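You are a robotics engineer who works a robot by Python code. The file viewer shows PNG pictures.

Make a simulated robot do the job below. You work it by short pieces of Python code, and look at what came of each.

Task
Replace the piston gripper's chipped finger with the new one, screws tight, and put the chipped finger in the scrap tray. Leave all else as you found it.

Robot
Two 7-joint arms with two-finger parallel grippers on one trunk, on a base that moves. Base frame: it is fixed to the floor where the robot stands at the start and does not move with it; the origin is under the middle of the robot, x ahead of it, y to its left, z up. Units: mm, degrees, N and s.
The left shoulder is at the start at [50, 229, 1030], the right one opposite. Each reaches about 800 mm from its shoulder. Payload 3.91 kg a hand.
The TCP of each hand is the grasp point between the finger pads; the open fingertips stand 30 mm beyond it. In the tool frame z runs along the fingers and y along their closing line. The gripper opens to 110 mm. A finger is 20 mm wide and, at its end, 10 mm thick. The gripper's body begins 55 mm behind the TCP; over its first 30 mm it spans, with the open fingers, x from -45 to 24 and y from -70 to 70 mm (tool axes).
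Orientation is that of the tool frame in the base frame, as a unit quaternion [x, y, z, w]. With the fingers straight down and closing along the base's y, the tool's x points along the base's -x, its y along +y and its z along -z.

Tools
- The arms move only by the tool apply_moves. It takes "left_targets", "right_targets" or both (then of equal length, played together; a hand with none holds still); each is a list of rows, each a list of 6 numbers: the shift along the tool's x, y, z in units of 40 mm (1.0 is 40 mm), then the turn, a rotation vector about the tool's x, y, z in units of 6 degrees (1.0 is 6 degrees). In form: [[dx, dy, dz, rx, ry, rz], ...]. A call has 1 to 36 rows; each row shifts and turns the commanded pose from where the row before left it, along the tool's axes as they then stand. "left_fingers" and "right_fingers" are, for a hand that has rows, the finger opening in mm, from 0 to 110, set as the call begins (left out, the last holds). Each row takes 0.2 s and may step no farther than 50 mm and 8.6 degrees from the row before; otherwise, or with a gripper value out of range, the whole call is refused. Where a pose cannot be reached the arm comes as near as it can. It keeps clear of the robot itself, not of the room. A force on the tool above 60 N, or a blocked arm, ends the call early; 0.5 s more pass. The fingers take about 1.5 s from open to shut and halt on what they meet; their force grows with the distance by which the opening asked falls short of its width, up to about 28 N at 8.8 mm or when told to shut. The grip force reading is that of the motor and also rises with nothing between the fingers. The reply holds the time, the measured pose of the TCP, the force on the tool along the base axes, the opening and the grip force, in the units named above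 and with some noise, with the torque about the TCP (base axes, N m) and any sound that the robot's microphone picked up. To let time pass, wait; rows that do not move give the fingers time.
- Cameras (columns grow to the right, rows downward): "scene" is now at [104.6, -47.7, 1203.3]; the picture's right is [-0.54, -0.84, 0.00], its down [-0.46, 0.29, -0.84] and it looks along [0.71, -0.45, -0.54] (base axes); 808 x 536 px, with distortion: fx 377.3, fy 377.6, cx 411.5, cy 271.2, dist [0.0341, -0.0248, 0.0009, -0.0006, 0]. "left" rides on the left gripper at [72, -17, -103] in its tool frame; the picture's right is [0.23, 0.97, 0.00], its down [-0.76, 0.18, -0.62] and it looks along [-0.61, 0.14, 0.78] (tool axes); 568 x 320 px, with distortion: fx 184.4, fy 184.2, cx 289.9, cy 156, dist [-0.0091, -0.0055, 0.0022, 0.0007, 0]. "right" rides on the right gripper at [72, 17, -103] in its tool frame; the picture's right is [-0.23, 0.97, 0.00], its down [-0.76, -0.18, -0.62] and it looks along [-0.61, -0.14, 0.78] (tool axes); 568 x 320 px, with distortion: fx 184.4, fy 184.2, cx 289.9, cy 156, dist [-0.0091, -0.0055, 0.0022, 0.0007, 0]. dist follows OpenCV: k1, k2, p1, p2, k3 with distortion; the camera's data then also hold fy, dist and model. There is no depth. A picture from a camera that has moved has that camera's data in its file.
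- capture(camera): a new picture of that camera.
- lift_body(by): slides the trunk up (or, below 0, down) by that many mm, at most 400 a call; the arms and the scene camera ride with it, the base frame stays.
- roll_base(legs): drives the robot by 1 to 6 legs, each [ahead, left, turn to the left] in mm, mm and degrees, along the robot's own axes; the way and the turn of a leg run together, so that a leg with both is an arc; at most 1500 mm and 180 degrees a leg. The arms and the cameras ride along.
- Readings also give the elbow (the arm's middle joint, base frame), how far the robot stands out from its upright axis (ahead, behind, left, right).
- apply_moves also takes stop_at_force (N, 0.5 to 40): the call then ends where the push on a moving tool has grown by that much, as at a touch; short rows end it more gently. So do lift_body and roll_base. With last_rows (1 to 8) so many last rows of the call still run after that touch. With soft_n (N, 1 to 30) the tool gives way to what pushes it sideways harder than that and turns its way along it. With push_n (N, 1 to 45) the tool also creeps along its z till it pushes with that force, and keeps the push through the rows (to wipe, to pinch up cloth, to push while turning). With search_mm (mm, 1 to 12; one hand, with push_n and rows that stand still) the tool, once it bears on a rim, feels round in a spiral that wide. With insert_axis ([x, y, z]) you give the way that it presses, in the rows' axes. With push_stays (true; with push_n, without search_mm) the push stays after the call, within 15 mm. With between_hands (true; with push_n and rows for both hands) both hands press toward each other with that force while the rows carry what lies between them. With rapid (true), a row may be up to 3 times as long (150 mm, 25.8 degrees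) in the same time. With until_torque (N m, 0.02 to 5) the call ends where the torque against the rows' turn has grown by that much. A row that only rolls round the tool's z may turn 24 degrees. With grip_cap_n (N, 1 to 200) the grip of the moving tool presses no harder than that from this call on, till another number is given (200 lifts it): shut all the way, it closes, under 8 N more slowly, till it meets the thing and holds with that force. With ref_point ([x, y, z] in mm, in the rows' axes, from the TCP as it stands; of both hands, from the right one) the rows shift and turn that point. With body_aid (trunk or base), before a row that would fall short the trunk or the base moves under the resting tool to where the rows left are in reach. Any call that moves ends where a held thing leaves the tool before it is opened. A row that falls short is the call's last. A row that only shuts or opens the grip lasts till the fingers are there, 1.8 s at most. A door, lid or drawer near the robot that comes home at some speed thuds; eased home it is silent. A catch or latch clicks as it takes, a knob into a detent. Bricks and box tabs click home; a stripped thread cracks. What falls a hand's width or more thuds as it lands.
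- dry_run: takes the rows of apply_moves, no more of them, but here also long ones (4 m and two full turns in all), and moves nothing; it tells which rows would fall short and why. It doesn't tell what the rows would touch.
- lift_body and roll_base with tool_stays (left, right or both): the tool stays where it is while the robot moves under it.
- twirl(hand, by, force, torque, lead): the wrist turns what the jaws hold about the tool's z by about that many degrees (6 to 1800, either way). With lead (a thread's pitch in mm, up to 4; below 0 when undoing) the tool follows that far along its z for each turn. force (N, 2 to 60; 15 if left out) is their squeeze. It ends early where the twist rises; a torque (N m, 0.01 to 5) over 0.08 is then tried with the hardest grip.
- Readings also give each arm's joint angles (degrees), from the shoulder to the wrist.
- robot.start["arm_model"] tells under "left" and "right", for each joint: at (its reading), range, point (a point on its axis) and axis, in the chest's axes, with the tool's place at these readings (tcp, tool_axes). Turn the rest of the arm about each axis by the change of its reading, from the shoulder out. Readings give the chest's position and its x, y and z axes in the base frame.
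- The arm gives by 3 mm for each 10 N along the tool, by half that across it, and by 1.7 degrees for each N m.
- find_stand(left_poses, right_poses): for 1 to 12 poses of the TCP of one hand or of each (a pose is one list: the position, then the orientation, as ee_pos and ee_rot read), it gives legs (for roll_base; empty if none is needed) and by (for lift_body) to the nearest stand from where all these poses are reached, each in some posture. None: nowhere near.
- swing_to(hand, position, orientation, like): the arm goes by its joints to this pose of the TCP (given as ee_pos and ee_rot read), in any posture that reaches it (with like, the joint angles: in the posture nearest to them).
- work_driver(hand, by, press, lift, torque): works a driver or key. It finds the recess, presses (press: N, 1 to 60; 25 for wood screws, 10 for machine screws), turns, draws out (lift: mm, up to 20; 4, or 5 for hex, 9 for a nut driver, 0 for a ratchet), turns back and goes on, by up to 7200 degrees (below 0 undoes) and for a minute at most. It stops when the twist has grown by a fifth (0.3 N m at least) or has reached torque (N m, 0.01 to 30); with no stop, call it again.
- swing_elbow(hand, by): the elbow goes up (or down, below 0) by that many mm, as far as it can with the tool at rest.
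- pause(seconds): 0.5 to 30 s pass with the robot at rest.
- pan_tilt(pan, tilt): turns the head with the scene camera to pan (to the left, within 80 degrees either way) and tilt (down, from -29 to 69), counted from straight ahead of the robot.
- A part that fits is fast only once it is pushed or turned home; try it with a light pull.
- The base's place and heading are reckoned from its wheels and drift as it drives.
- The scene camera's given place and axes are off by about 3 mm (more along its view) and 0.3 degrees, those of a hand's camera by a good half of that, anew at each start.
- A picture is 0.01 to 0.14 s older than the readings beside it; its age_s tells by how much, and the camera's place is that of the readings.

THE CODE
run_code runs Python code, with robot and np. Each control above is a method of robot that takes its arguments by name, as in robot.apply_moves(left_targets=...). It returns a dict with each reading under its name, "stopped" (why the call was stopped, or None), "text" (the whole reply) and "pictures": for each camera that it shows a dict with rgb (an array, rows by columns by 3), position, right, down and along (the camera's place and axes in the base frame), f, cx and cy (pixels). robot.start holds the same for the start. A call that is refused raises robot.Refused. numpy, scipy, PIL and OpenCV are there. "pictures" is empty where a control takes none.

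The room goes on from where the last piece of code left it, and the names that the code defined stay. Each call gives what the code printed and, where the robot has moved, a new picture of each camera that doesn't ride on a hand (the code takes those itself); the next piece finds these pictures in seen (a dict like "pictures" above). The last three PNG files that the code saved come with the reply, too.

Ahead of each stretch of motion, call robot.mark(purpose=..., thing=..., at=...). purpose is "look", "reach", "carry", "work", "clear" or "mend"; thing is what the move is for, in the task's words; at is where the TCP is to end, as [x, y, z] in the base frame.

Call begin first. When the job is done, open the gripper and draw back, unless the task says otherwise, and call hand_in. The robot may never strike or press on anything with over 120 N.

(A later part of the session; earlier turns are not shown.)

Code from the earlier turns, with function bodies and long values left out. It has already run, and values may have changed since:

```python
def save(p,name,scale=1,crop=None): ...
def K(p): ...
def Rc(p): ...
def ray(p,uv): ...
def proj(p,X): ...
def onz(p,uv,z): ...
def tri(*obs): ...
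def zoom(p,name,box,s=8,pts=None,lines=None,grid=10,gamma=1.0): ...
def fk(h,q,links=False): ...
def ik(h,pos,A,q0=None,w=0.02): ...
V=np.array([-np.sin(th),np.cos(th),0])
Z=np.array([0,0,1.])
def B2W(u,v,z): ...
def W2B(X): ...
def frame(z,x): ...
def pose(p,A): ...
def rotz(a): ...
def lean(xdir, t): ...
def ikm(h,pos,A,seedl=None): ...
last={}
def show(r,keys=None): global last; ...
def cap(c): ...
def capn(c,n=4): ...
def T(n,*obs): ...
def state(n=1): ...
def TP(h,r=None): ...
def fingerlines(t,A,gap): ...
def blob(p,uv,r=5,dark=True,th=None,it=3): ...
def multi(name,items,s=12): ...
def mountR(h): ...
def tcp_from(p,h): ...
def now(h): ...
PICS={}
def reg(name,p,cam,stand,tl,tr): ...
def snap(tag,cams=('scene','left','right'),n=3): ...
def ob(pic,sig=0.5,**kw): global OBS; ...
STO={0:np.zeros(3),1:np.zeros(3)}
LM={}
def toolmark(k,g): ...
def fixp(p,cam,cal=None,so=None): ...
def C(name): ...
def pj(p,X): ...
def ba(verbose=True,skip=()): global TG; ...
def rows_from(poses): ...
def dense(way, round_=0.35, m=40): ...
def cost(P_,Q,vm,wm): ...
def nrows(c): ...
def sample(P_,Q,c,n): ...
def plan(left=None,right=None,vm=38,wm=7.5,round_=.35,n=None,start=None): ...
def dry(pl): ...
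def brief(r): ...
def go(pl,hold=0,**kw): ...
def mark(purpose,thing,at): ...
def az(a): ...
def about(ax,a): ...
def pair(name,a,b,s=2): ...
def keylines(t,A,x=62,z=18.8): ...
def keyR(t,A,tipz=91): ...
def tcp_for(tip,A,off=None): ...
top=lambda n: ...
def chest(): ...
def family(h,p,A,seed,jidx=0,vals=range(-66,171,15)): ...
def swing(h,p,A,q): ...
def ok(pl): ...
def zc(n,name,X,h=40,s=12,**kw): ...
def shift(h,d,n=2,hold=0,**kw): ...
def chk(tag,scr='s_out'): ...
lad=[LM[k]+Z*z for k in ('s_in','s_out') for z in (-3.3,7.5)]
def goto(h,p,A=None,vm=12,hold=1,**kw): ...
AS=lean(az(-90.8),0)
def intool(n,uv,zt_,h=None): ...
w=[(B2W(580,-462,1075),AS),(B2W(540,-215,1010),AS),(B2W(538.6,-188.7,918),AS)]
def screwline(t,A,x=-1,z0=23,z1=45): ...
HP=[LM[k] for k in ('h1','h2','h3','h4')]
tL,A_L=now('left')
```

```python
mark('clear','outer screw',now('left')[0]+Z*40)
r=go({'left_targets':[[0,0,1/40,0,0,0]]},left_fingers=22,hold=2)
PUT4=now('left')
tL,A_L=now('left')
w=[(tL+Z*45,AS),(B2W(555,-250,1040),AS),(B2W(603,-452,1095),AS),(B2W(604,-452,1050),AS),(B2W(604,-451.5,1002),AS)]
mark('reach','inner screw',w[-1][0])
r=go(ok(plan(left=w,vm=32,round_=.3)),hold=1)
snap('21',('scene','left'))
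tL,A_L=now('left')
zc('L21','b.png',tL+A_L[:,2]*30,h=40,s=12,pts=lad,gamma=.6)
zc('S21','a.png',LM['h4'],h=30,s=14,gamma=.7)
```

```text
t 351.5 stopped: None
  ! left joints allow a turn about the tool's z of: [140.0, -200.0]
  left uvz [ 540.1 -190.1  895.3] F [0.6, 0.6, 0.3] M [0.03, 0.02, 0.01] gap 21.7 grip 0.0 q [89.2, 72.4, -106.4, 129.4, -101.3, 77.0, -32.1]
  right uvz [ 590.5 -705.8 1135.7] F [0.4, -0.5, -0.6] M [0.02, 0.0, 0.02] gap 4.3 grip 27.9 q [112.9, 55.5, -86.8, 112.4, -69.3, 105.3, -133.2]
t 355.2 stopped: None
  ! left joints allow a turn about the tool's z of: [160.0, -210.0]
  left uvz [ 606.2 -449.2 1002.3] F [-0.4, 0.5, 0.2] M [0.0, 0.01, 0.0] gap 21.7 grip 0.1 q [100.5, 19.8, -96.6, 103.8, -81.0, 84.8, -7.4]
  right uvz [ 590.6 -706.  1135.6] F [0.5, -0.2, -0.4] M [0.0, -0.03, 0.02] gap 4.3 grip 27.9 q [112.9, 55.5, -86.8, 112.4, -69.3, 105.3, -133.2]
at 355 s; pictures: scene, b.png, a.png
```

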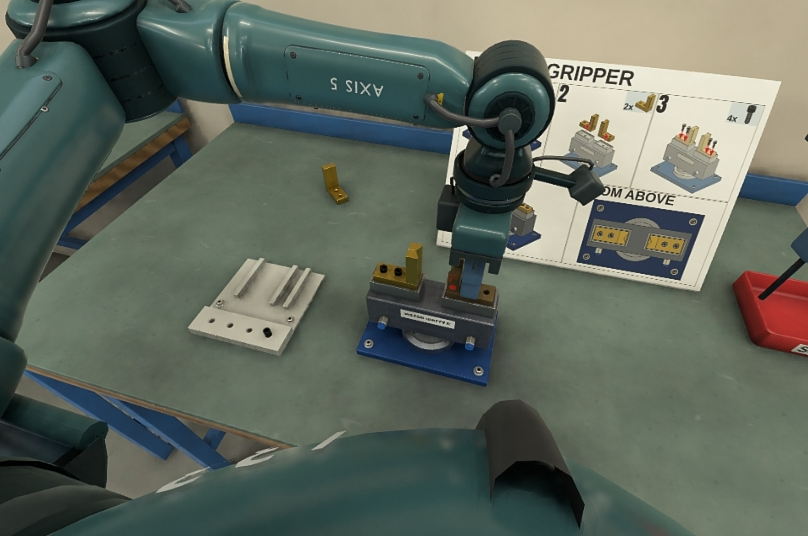

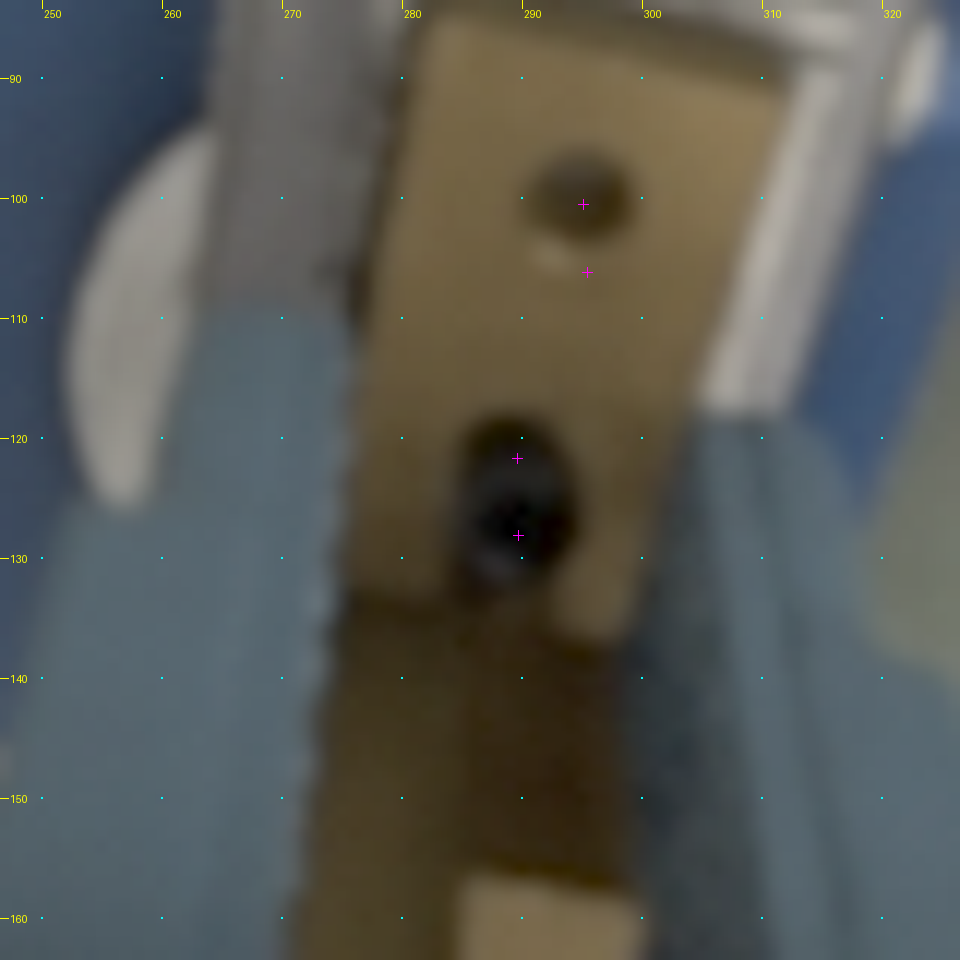

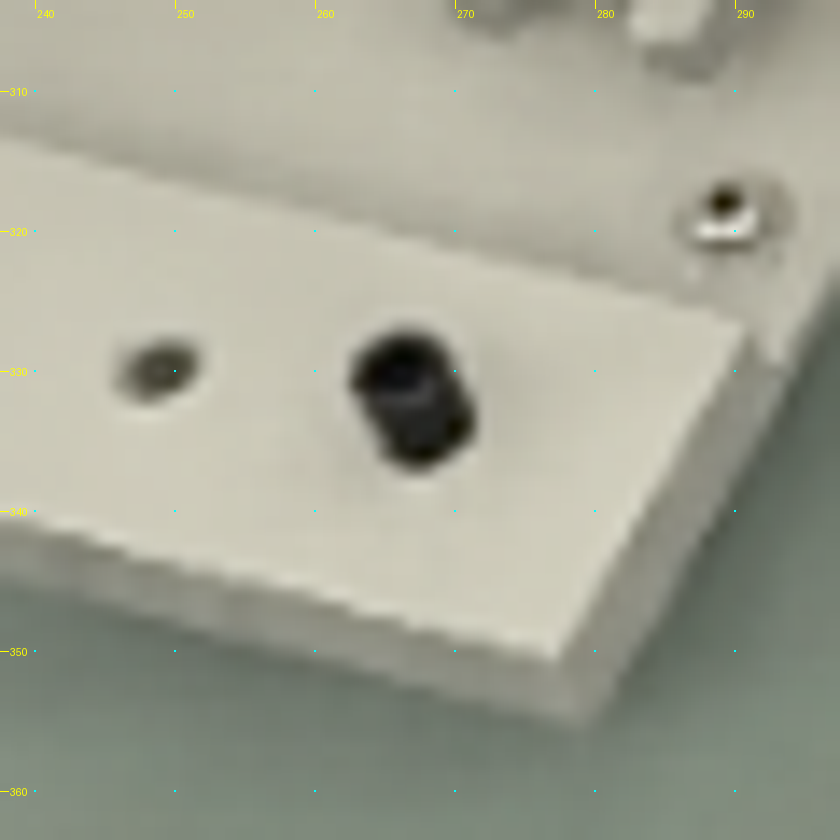

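```python
print(intool('L21',(289.5,127.6),25.3).round(1))
r=shift('left',B2W(-1.3,-1.8,-2.2),n=1)
r=go({'left_targets':[[0]*6]},left_fingers=0)
G_IN=now('left')
mark('carry','inner screw',B2W(539.3,-160,897))
r=shift('left',Z*24,n=5,stop_at_force=8)
snap('22',('scene','left'))
tL,A_L=now('left')
zc('L22','b.png',tL+A_L[:,2]*30,h=40,s=12,pts=lad,gamma=.6,lines=screwline(tL,A_L))
```

```text
[-0.   1.7 25.3]
t 355.7 stopped: None
  ! left joints allow a turn about the tool's z of: [160.0, -180.0]
  left uvz [ 604.8 -450.9 1000. ] F [-1.2, 0.4, -0.2] M [-0.03, 0.02, 0.0] gap 21.7 grip 0.1 q [100.4, 19.6, -96.7, 104.1, -81.3, 84.6, -6.9]
  right uvz [ 590.6 -706.  1135.7] F [0.3, 0.2, -0.5] M [0.0, -0.03, -0.02] gap 4.3 grip 27.9 q [112.9, 55.5, -86.8, 112.4, -69.3, 105.3, -133.2]
t 356.5 stopped: None
  ! left joints allow a turn about the tool's z of: [160.0, -180.0]
  left uvz [ 604.8 -451.  1001.2] F [0.1, 0.6, 0.5] M [-0.02, 0.01, 0.01] gap 8.7 grip 28.5 q [100.4, 19.5, -96.8, 104.0, -81.2, 84.6, -6.4]
  right uvz [ 590.5 -705.8 1135.7] F [-0.3, 0.2, -0.3] M [0.0, 0.03, -0.01] gap 4.3 grip 28.2 q [112.9, 55.5, -86.8, 112.4, -69.3, 105.3, -133.2]
t 357.9 stopped: None
  ! left joints allow a turn about the tool's z of: [160.0, -210.0]
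  left uvz [ 603.3 -451.4 1024.4] F [-0.2, 0.7, -0.4] M [0.02, 0.01, -0.01] gap 8.7 grip 27.7 q [102.4, 19.4, -94.7, 103.2, -78.7, 86.8, -6.9]
  right uvz [ 590.5 -705.8 1135.7] F [0.4, 0.3, -0.1] M [0.0, -0.03, 0.01] gap 4.3 grip 27.7 q [112.9, 55.5, -86.8, 112.4, -69.3, 105.3, -133.2]
at 358 s; pictures: scene, b.png
```

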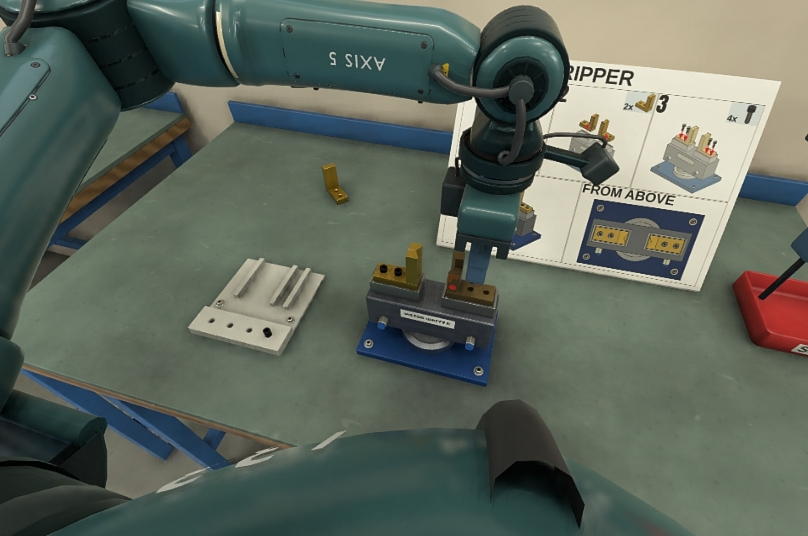

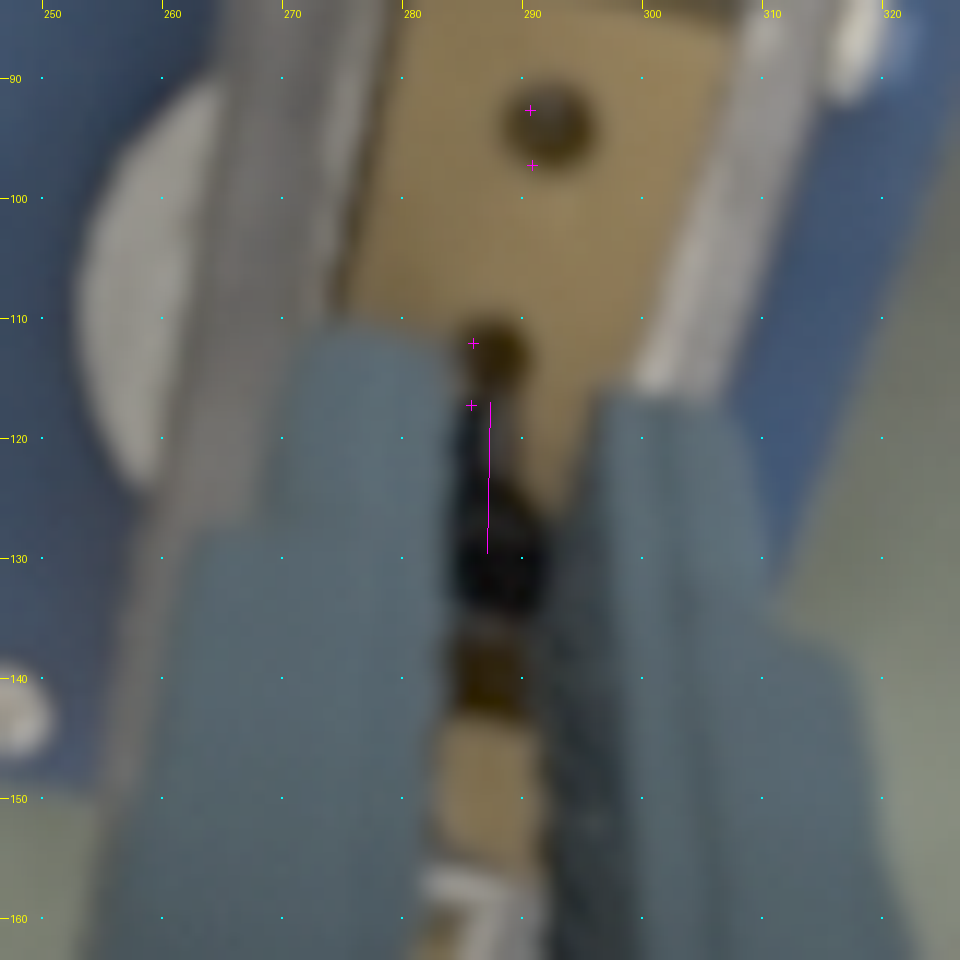

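```python
tL,A_L=now('left')
w=[(B2W(595,-455,1075),AS),(B2W(565,-380,1085),AS),(B2W(540,-175,1000),AS),(B2W(539,-159.6,918),AS)]
mark('carry','inner screw to the rack',B2W(539.3,-159.6,897))
r=go(ok(plan(left=w,vm=34,round_=.3)),hold=1)
snap('23',('scene','left'))
tL,A_L=now('left')
zc('L23','b.png',tL+A_L[:,2]*40,h=40,s=12,pts=HP,lines=screwline(tL,A_L,-2),gamma=.7)
```

```text
t 361.3 stopped: None
  ! left joints allow a turn about the tool's z of: [130.0, -210.0]
  left uvz [ 539.  -158.3  918.8] F [-0.5, 0.4, 0.2] M [0.01, -0.02, 0.0] gap 8.7 grip 27.9 q [88.6, 78.9, -100.9, 129.3, -98.0, 80.5, -39.4]
  right uvz [ 590.6 -705.9 1135.7] F [-0.1, 0.1, 0.1] M [0.0, 0.02, -0.02] gap 4.3 grip 27.7 q [112.8, 55.6, -86.8, 112.5, -69.4, 105.2, -133.2]
at 361 s; pictures: scene, b.png
```

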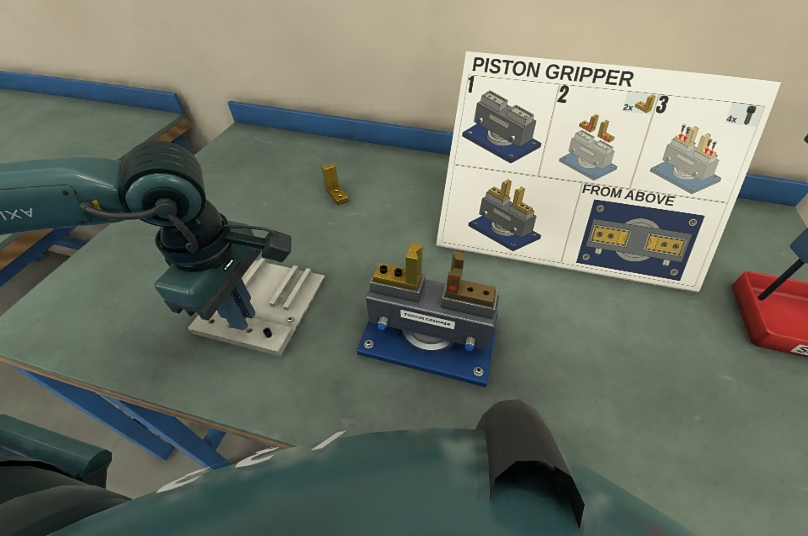

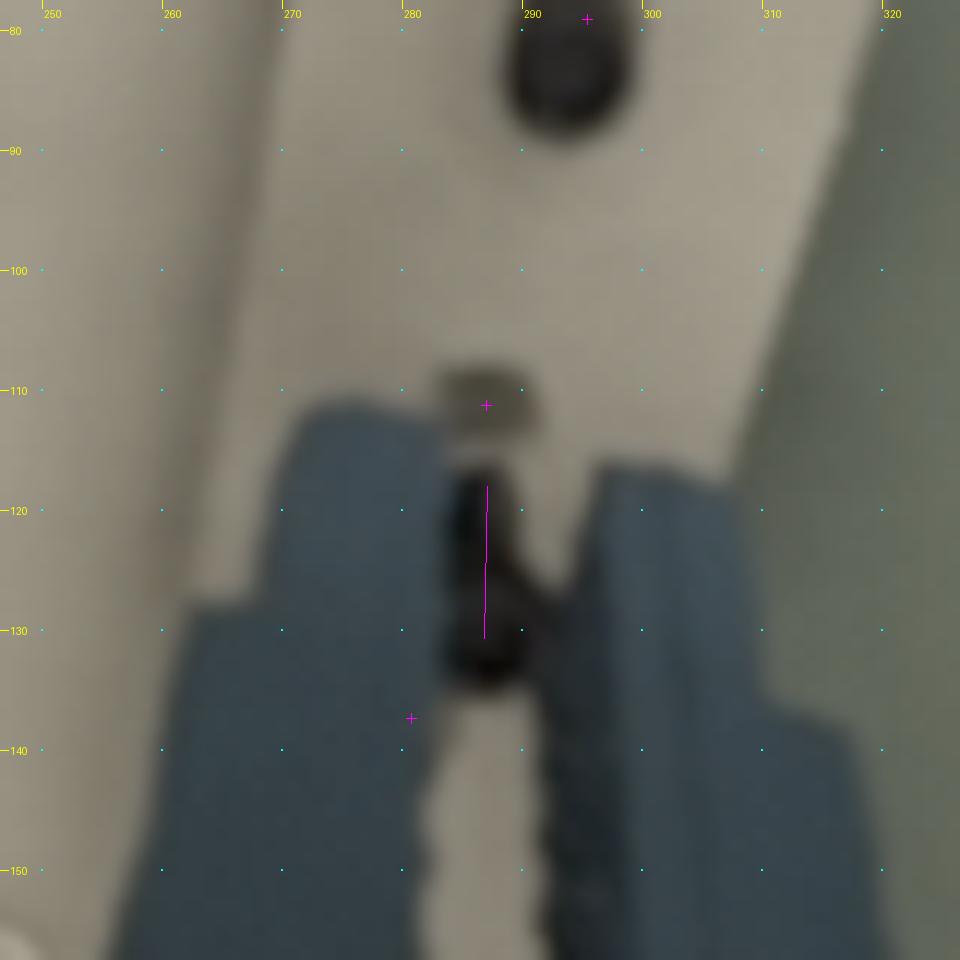

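```python
print(intool('L23',(287.2,111.3),55.5).round(1),intool('L23',(286.8,118.7),45).round(1),intool('L23',(287,131),24).round(1))
r=go({'left_targets':[[1.7/40,0,3/40,0,0,0]]+[[0,0,3.2/40,0,0,0]]*6},stop_at_force=4)
snap('24',('scene','left'))
tL,A_L=now('left')
zc('L24','b.png',tL+A_L[:,2]*40,h=40,s=12,pts=HP,lines=screwline(tL,A_L),gamma=.7)
```

```text
[-0.4 -0.3 55.5] [-2.7 -0.1 45. ] [-2.8  0.3 24. ]
t 363.5 stopped: stopped in row 7 (left hand): the force on the tool changed by as much as was asked; the commanded pose now lies on the row's line, as far along as the tool got
  ! left joints allow a turn about the tool's z of: [130.0, -210.0]
  ! stopped in row 7 (left hand): the force on the tool changed by as much as was asked; the commanded pose now lies on the row's line, as far along as the tool got
  left uvz [ 540.5 -161.1  896.4] F [-0.6, 0.1, 0.4] M [0.02, 0.02, 0.02] gap 8.7 grip 28.0 q [85.5, 77.4, -102.4, 128.0, -101.2, 77.3, -38.6]
  right uvz [ 590.5 -705.8 1135.7] F [0.5, -0.9, -0.9] M [0.02, 0.01, 0.02] gap 4.3 grip 28.0 q [112.8, 55.6, -86.8, 112.5, -69.4, 105.2, -133.2]
at 364 s; pictures: scene, b.png
```

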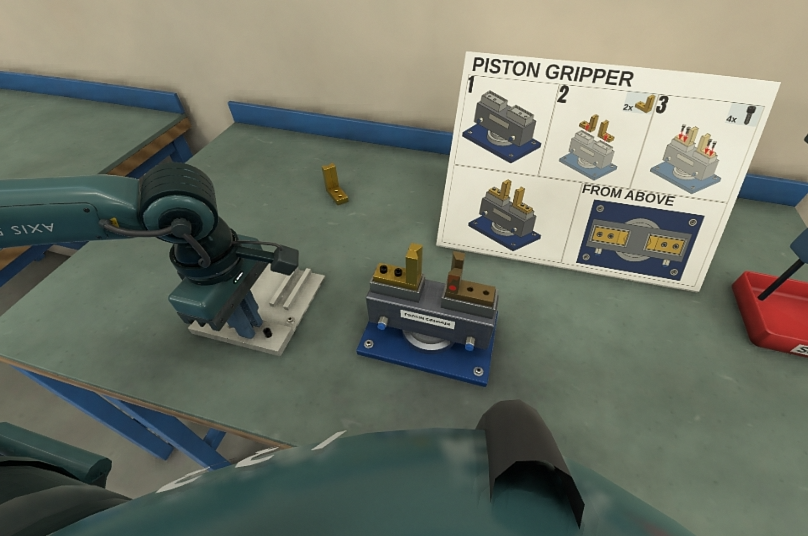

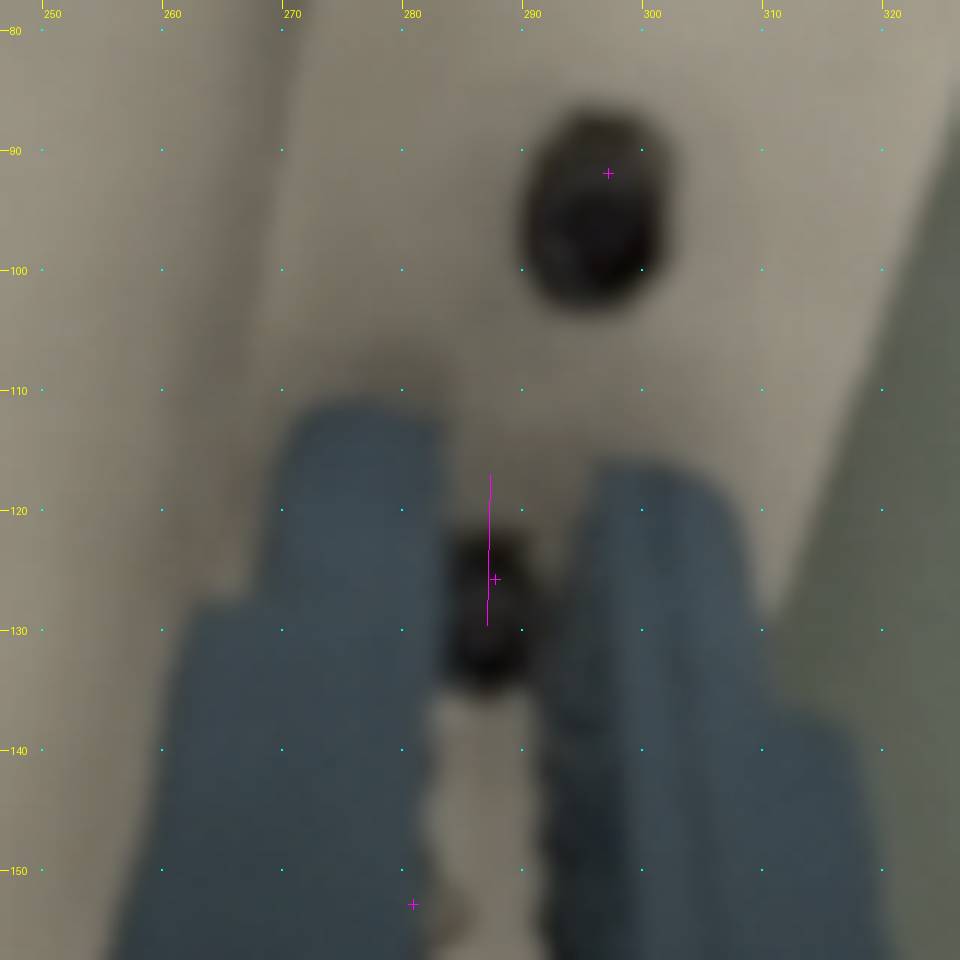

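```python
zoom(C('R16'),'a.png',(145,100,245,170),10)
zoom(C('S0'),'b.png',(360,140,445,190),12)
zoom(C('L1'),'c.png',(15,85,125,160),10)
```

```text
at 364 s; pictures: a.png, b.png, c.png
```

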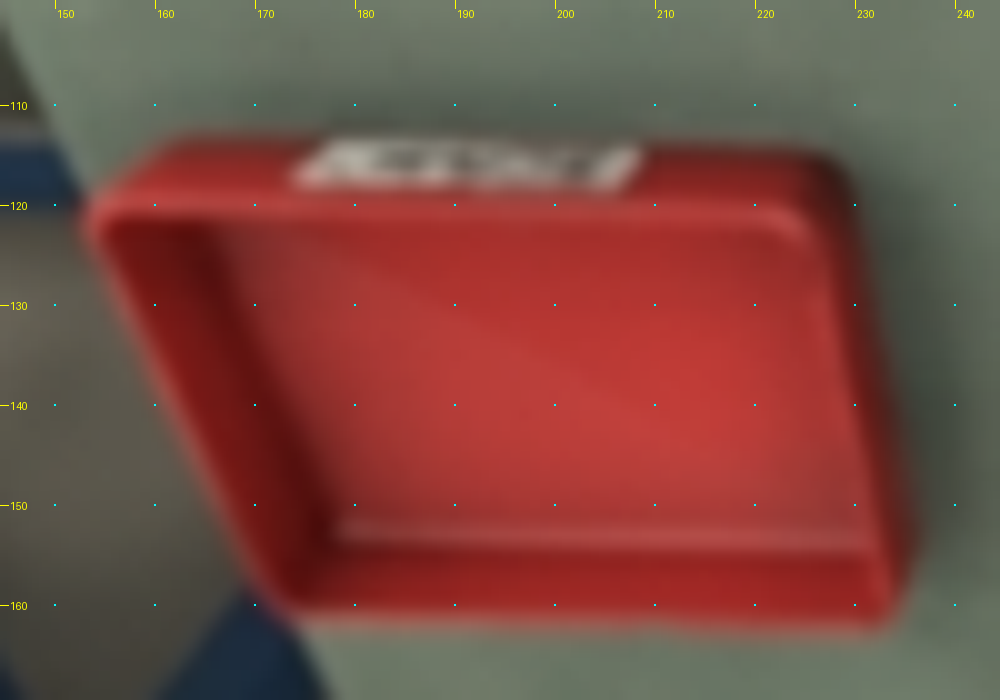

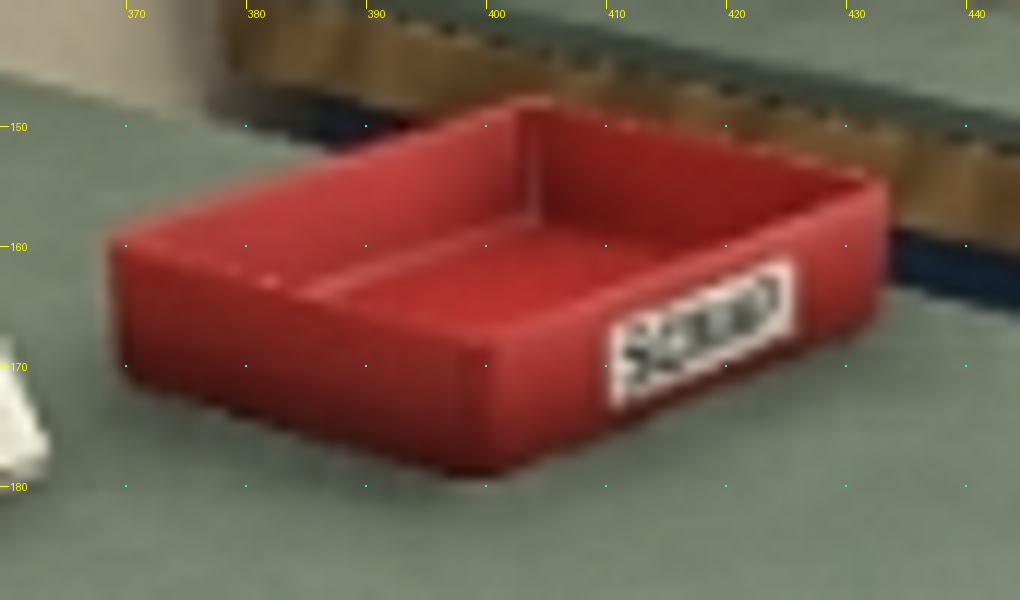

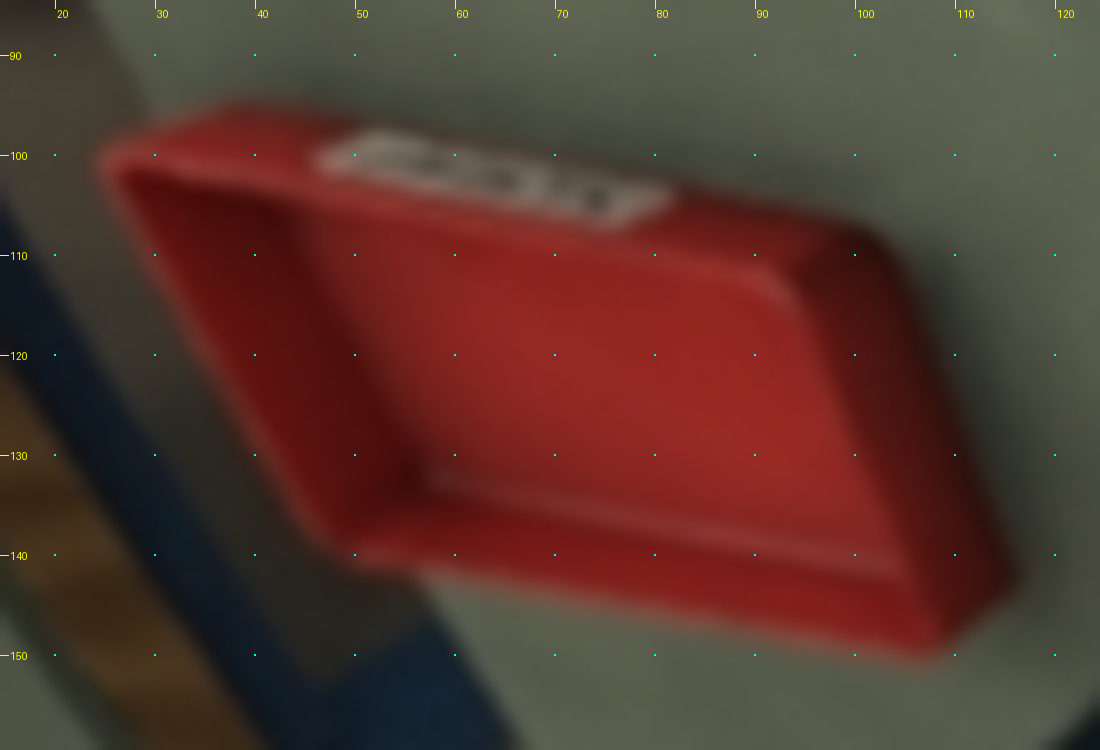

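```python
TRAY=[T('near-left',(C('R16'),(225.5,121)),(C('S0'),(400,168)),(C('L1'),(93,112))),
T('near-right',(C('R16'),(152.8,120)),(C('S0'),(434,154.8)),(C('L1'),(24,100))),
T('far-right',(C('R16'),(172.5,162)),(C('S0'),(404,147.3)),(C('L1'),(48,141))),
T('far-left',(C('R16'),(234,162.6)),(C('S0'),(368.3,159.3)),(C('L1'),(109,150.7)))]
print(W2B(np.mean(TRAY,0)))
T('nf hole in',(C('S0'),(57.5,264.8)),(C('S2'),(335.2,187.8)))
T('nf hole out',(C('S0'),(70.2,263.6)),(C('S2'),(339.6,192.8)))
T('nf foot corner L',(C('S0'),(73.2,267.2)),(C('S2'),(335.8,197.6)))
T('nf foot corner R',(C('S0'),(80.5,259.7)),(C('S2'),(347.3,194)))
T('nf foot corner L bottom',(C('S0'),(76,273.2)),(C('S2'),(337,202.8)))
T('nf top back L',(C('S0'),(30.8,245.2)),(C('S2'),(323.6,166.2)))
T('nf top back R',(C('S0'),(39,237.8)),(C('S2'),(334.6,163)))
T('nf top front L',(C('S0'),(20.8,245.5)),(C('S2'),(320.3,162.7)))
c,Rb=chest(); print(W2B(c))
for dv in (-220,-260,-300):
  for t_ in (20,28):
    print(dv,t_,ikm('left',Rb.T@(B2W(755,-925,895)-c-dv*V),Rb.T@lean(az(-50),t_)))
```

```text
near-left [ 700.3 -848.6  881.2] [[-0.2, -0.7], [-0.3, 0.1], [-0.2, 0.4]]
near-right [  697.9 -1006.6   880.3] [[-0.1, 0.0], [-0.2, -0.0], [-0.0, -0.2]]
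far-right [  816.5 -1012.    880.8] [[-0.3, -0.1], [-0.9, 0.0], [-0.8, -0.6]]
far-left [ 818.7 -853.7  881.2] [[-0.1, -0.3], [-0.4, 0.0], [-0.4, -0.0]]
[ 758.36391122 -930.22715306  880.875     ]
nf hole in [ 876.3 -152.3  860.7] [[0.0, 0.0], [-0.0, -0.0]]
nf hole out [ 863.5 -166.4  860.7] [[0.1, 0.1], [-0.0, -0.1]]
nf foot corner L [ 846.7 -165.3  860.8] [[-0.1, -0.1], [0.0, 0.1]]
nf foot corner R [ 864.9 -181.6  860.2] [[0.3, 0.2], [-0.1, -0.3]]
nf foot corner L bottom [ 847.9 -165.1  848.1] [[0.3, 0.1], [-0.1, -0.2]]
nf top back L [ 877.6 -135.5  905.6] [[-0.2, -0.1], [0.1, 0.2]]
nf top back R [ 893.5 -151.   906.2] [[0.4, 0.2], [-0.1, -0.3]]
nf top front L [ 885.9 -125.3  906.7] [[-0.1, -0.0], [0.0, 0.0]]
[ 205.7190101  -465.78332826 1165.5       ]
-220 20 (array([  78.,  -23.,  -90.,   36., -105.,   58.,   11.]), np.float64(24.0), 0)
-220 28 (array([  77.,  -23.,  -90.,   36., -107.,   54.,   12.]), np.float64(8.0), 0)
-260 20 (array([  79.,  -23.,  -90.,   32., -102.,   63.,    6.]), np.float64(0.8), 0)
-260 28 (array([  77.,  -15.,  -90.,   46., -108.,   56.,   15.]), np.float64(0.0), 8)
-300 20 (array([  79.,  -12.,  -90.,   48., -104.,   65.,   12.]), np.float64(0.0), 11)
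-300 28 (array([  77.,   -6.,  -90.,   58., -110.,   57.,   18.]), np.float64(0.0), 17)
at 364 s; pictures: none, as the robot has not moved
```

```python
mark('clear','inner screw',now('left')[0]+Z*40)
r=go({'left_targets':[[0]*6]},left_fingers=22,hold=1)
PUT3=now('left')
tL,A_L=now('left')
AC=lean(az(-90.8),28); PC=B2W(604.3,-419,1002.5)
w=[(tL+Z*45,AS),(B2W(555,-230,1040),lean(az(-90.8),8)),(B2W(603,-405,1095),AC),(PC+Z*45,AC),(PC,AC)]
mark('reach','chipped finger',PC)
r=go(ok(plan(left=w,vm=32,round_=.3)),hold=1,left_fingers=44)
snap('25',('scene','left'))
tL,A_L=now('left')
def fbox(c0=B2W(604,-477.5,966.3),f=None):
    f=az(-90.8) if f is None else f; s=np.cross(Z,f)
    top=[c0+s*12,c0-s*12,c0-s*12-f*56,c0+s*12-f*56,c0+s*12]
    up=[c0-f*42+s*12+Z*46,c0-f*42-s*12+Z*46,c0-f*56-s*12+Z*46,c0-f*56+s*12+Z*46,c0-f*42+s*12+Z*46]
    return [top,up]
zc('L25','b.png',tL+A_L[:,2]*30,h=60,s=8,lines=fbox(),gamma=.7)
zc('S25','a.png',LM['dot'],h=70,s=7,gamma=.7)
```

```text
t 364.3 stopped: None
  ! left joints allow a turn about the tool's z of: [130.0, -210.0]
  left uvz [ 540.8 -160.6  896. ] F [0.5, -0.2, 0.4] M [-0.02, -0.01, 0.0] gap 21.8 grip 0.1 q [85.5, 77.3, -102.3, 127.7, -101.1, 77.3, -38.7]
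  right uvz [ 590.5 -705.8 1135.7] F [-0.3, 0.4, -0.6] M [0.02, -0.02, -0.01] gap 4.3 grip 27.9 q [112.8, 55.6, -86.8, 112.5, -69.4, 105.2, -133.2]
t 368.3 stopped: None
  ! left joints allow a turn about the tool's z of: [150.0, -230.0]
  left uvz [ 603.6 -418.5 1003.6] F [-0.3, -0.8, 0.5] M [-0.01, 0.03, 0.03] gap 43.9 grip 0.0 q [90.2, 42.2, -88.9, 115.5, -80.5, 64.3, -19.1]
  right uvz [ 590.5 -705.8 1135.7] F [0.2, 0.2, -0.3] M [-0.02, 0.01, 0.02] gap 4.3 grip 28.5 q [112.9, 55.5, -86.7, 112.3, -69.2, 105.4, -133.2]
at 368 s; pictures: scene, b.png, a.png
```

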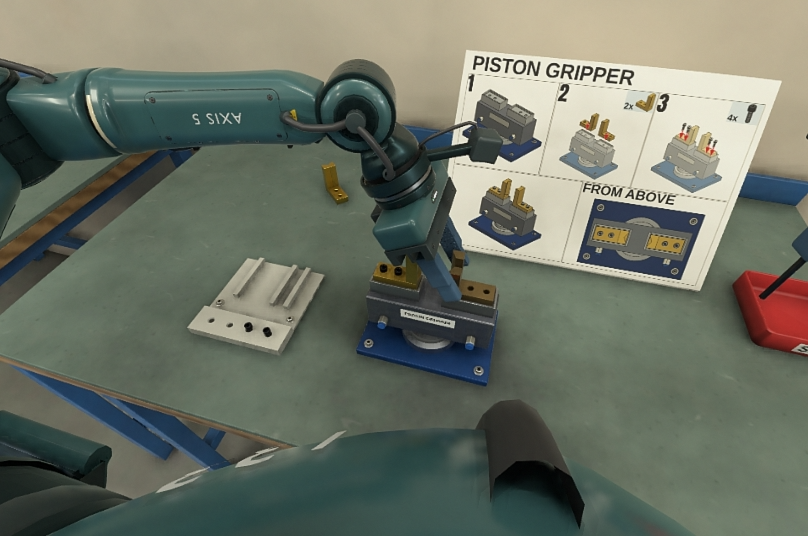

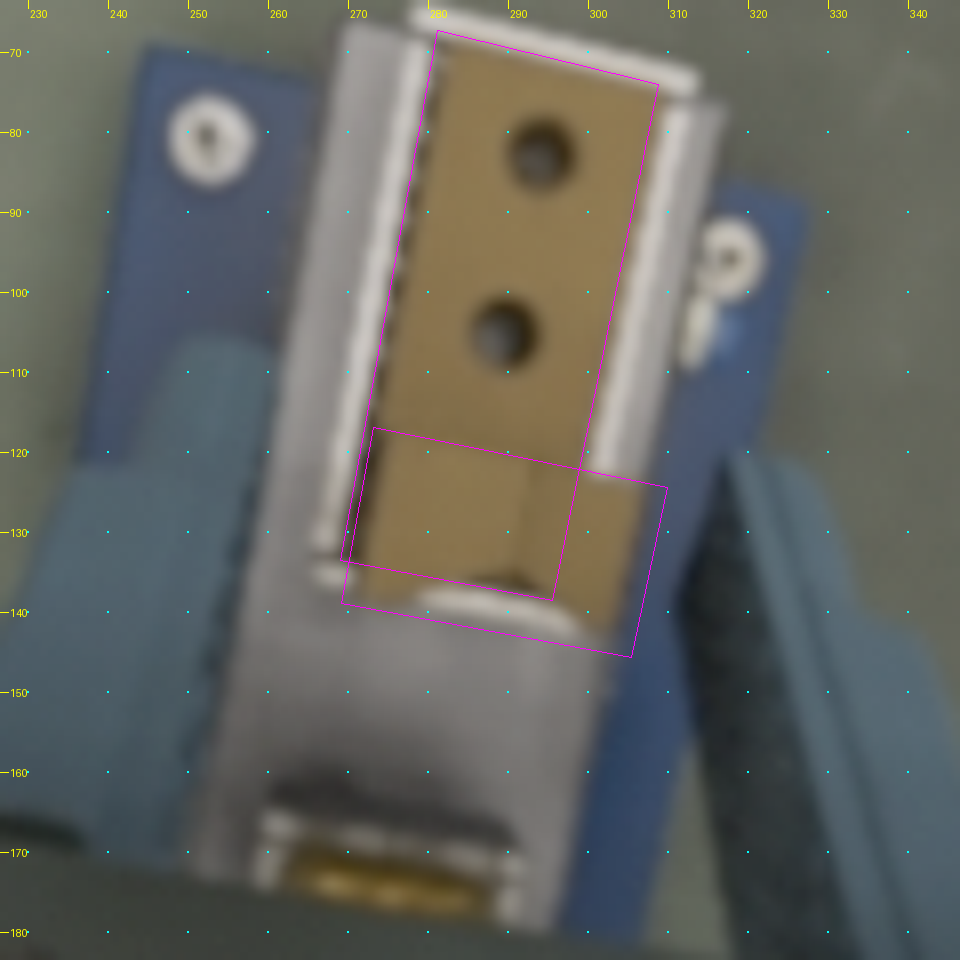

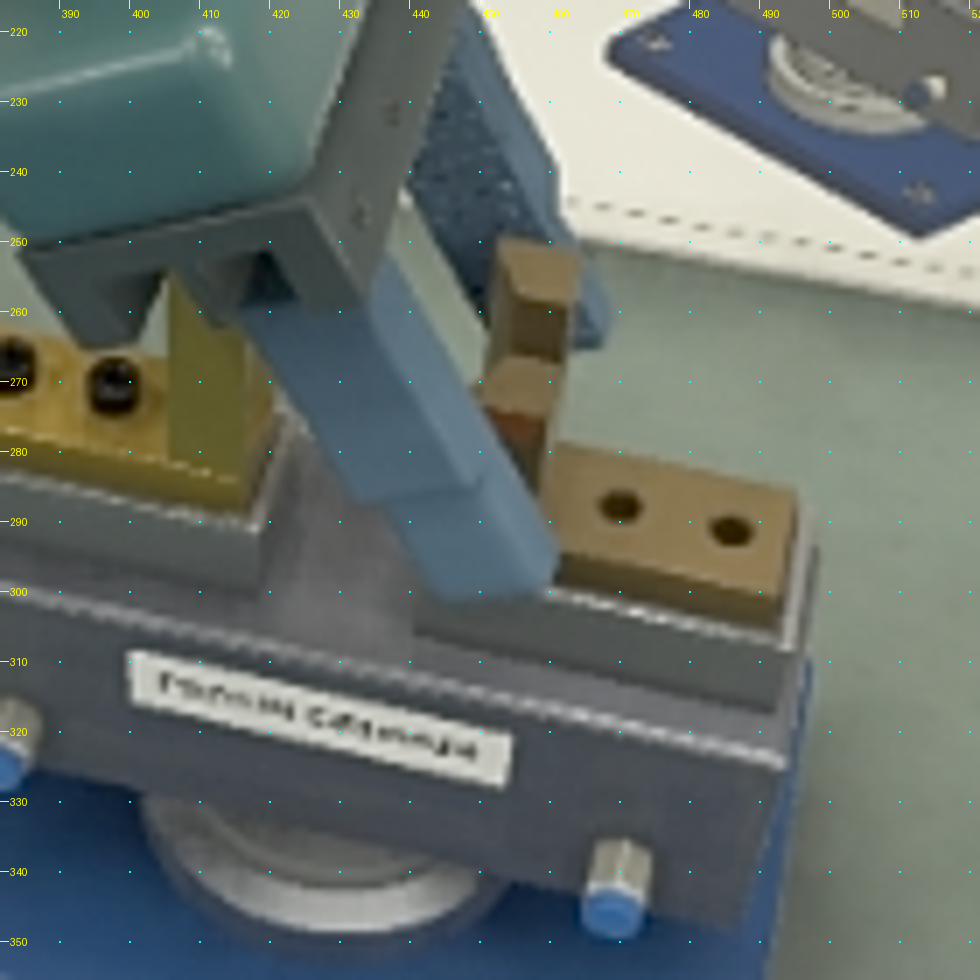

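```python
r=go({'left_targets':[[0]*6]},left_fingers=0)
G_CH=now('left')
mark('carry','chipped finger to the scrap tray',B2W(745,-915,900))
r=shift('left',Z*14,n=3,stop_at_force=10)
snap('26',('scene','left'))
tL,A_L=now('left')
zc('L26','b.png',tL+A_L[:,2]*30,h=60,s=8,gamma=.7)
```

```text
t 369.1 stopped: None
  ! left joints allow a turn about the tool's z of: [150.0, -190.0]
  left uvz [ 603.7 -418.5 1003.5] F [-0.6, 0.8, 0.2] M [0.04, 0.02, 0.0] gap 23.8 grip 27.8 q [90.2, 42.2, -88.9, 115.5, -80.5, 64.3, -19.1]
  right uvz [ 590.6 -705.7 1135.7] F [0.2, 0.8, -0.4] M [-0.01, -0.02, 0.05] gap 4.3 grip 28.2 q [113.0, 55.5, -86.7, 112.3, -69.2, 105.4, -133.2]
t 370.2 stopped: None
  ! left joints allow a turn about the tool's z of: [150.0, -230.0]
  left uvz [ 605.3 -417.8 1017. ] F [-0.2, 0.6, -2.1] M [0.06, 0.0, 0.01] gap 23.6 grip 27.8 q [91.6, 42.0, -87.7, 115.3, -78.8, 65.9, -18.8]
  right uvz [ 590.7 -705.8 1135.7] F [0.8, 0.6, -0.5] M [0.01, -0.02, -0.01] gap 4.3 grip 27.8 q [113.0, 55.5, -86.7, 112.3, -69.2, 105.4, -133.2]
at 370 s; pictures: scene, b.png
```

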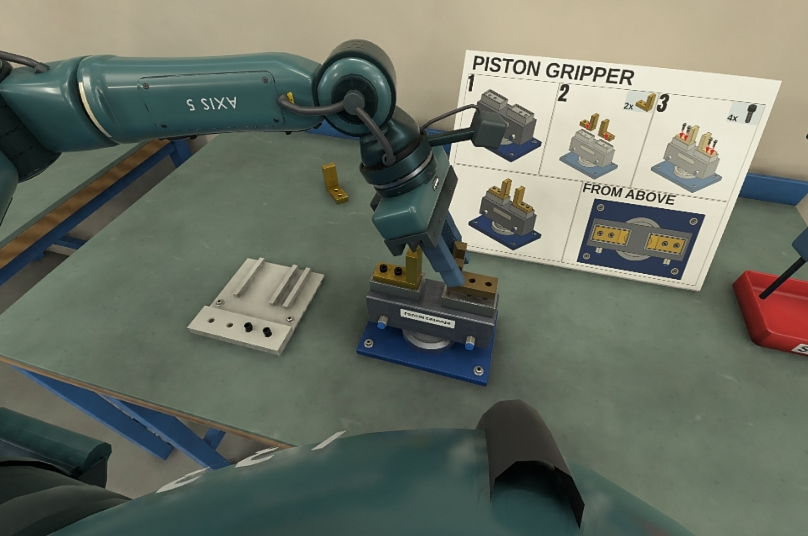

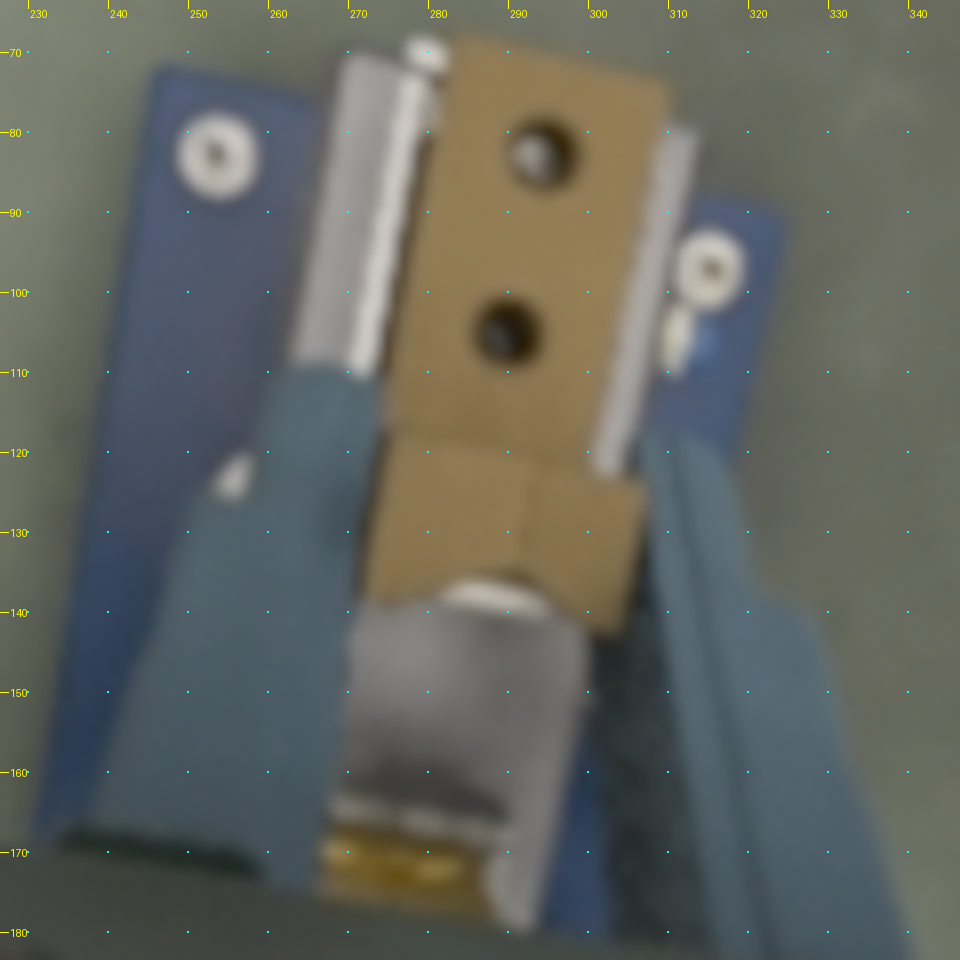

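```python
tL,A_L=now('left'); tR,AR=now('right')
AT=lean(az(-52),28)
wl=[(tL+Z*35,A_L),(B2W(660,-560,1060),AT)]
wr=[(B2W(640,-820,1150),AR)]
r=go(ok(plan(left=wl,right=wr,vm=30)))
snap('27')
zc('S27','a.png',LM['s_in'],h=45,s=12,gamma=.8)
```

```text
t 372.5 stopped: None
  ! left joints allow a turn about the tool's z of: [210.0, -160.0]
  ! right joints allow a turn about the tool's z of: [330.0, -10.0]
  left uvz [ 659.7 -559.9 1062.4] F [-0.7, -0.8, -2.2] M [0.02, 0.02, 0.03] gap 23.6 grip 28.5 q [102.0, 12.6, -91.6, 97.3, -94.7, 66.0, 37.0]
  right uvz [ 640.7 -819.8 1149.1] F [0.2, -0.2, -0.4] M [-0.03, -0.04, -0.03] gap 4.3 grip 27.5 q [111.3, 62.0, -85.9, 95.0, -77.7, 111.9, -157.6]
at 372 s; pictures: scene, a.png
```

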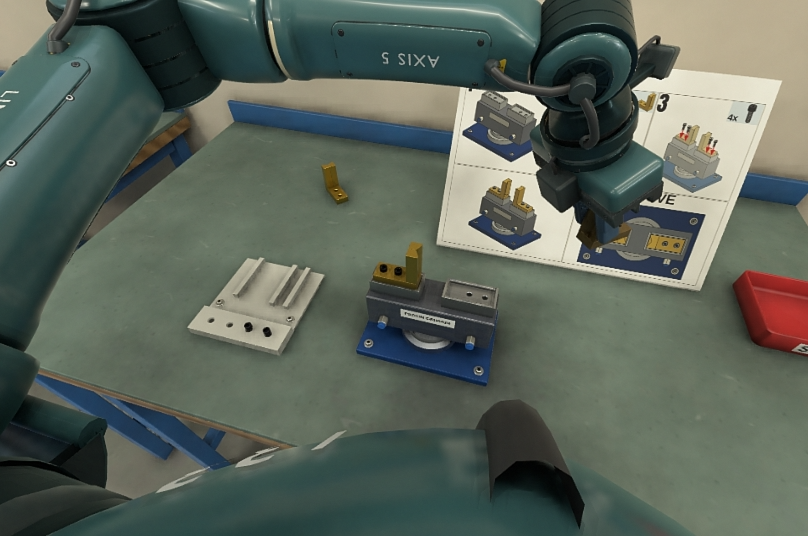

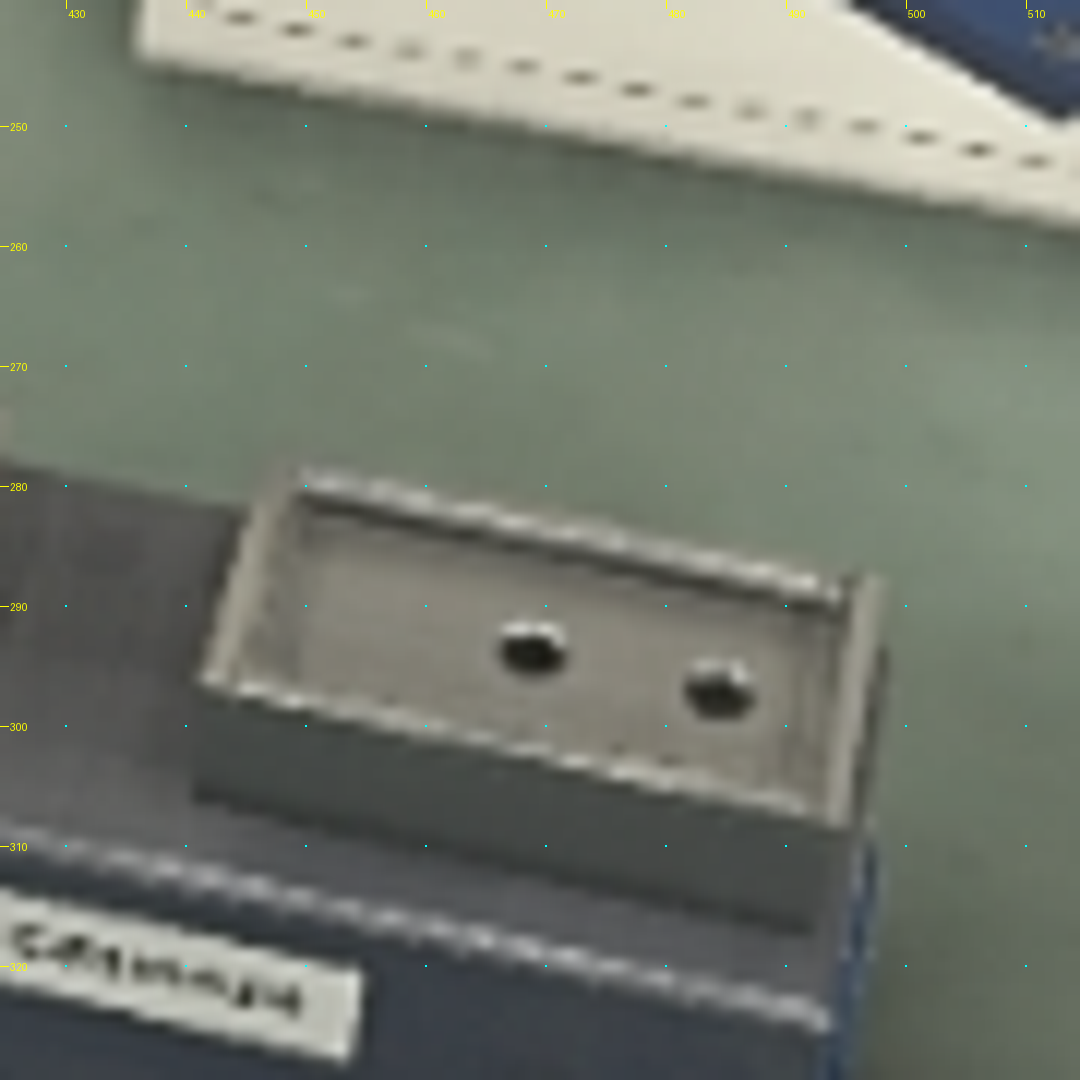

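```python
mark('carry','chipped finger to the scrap tray',B2W(745,-915,900))
r=robot.roll_base(legs=[[0,-290,0]]); brief(r); print(last['robot x, y, heading'])
STAND=2; STO[2]=np.zeros(3)
snap('28')
tray=[TRAY+[TRAY[0]]]
zoom(C('S28'),'a.png',(100,100,808,420),2,lines=tray,pts=[LM['boltL'],LM['boltR'],LM['g_in'],LM['g_out']],grid=0)
zoom(C('L28'),'b.png',(100,0,500,220),3,lines=tray,grid=0)
```

```text
t 375.4 stopped: None
  left uvz [ 656.  -844.1 1060.7] F [-0.7, -0.1, -1.9] M [0.01, 0.03, 0.0] gap 23.6 grip 27.7 q [102.0, 12.7, -91.6, 97.3, -94.7, 66.0, 36.8]
  right uvz [  636.  -1103.9  1148.5] F [0.2, -0.2, -0.2] M [0.01, 0.0, -0.01] gap 4.3 grip 28.0 q [111.3, 62.0, -85.9, 95.0, -77.7, 111.8, -157.6]
[447.7, -638.3, 19.8]
at 375 s; pictures: scene, a.png, b.png
```

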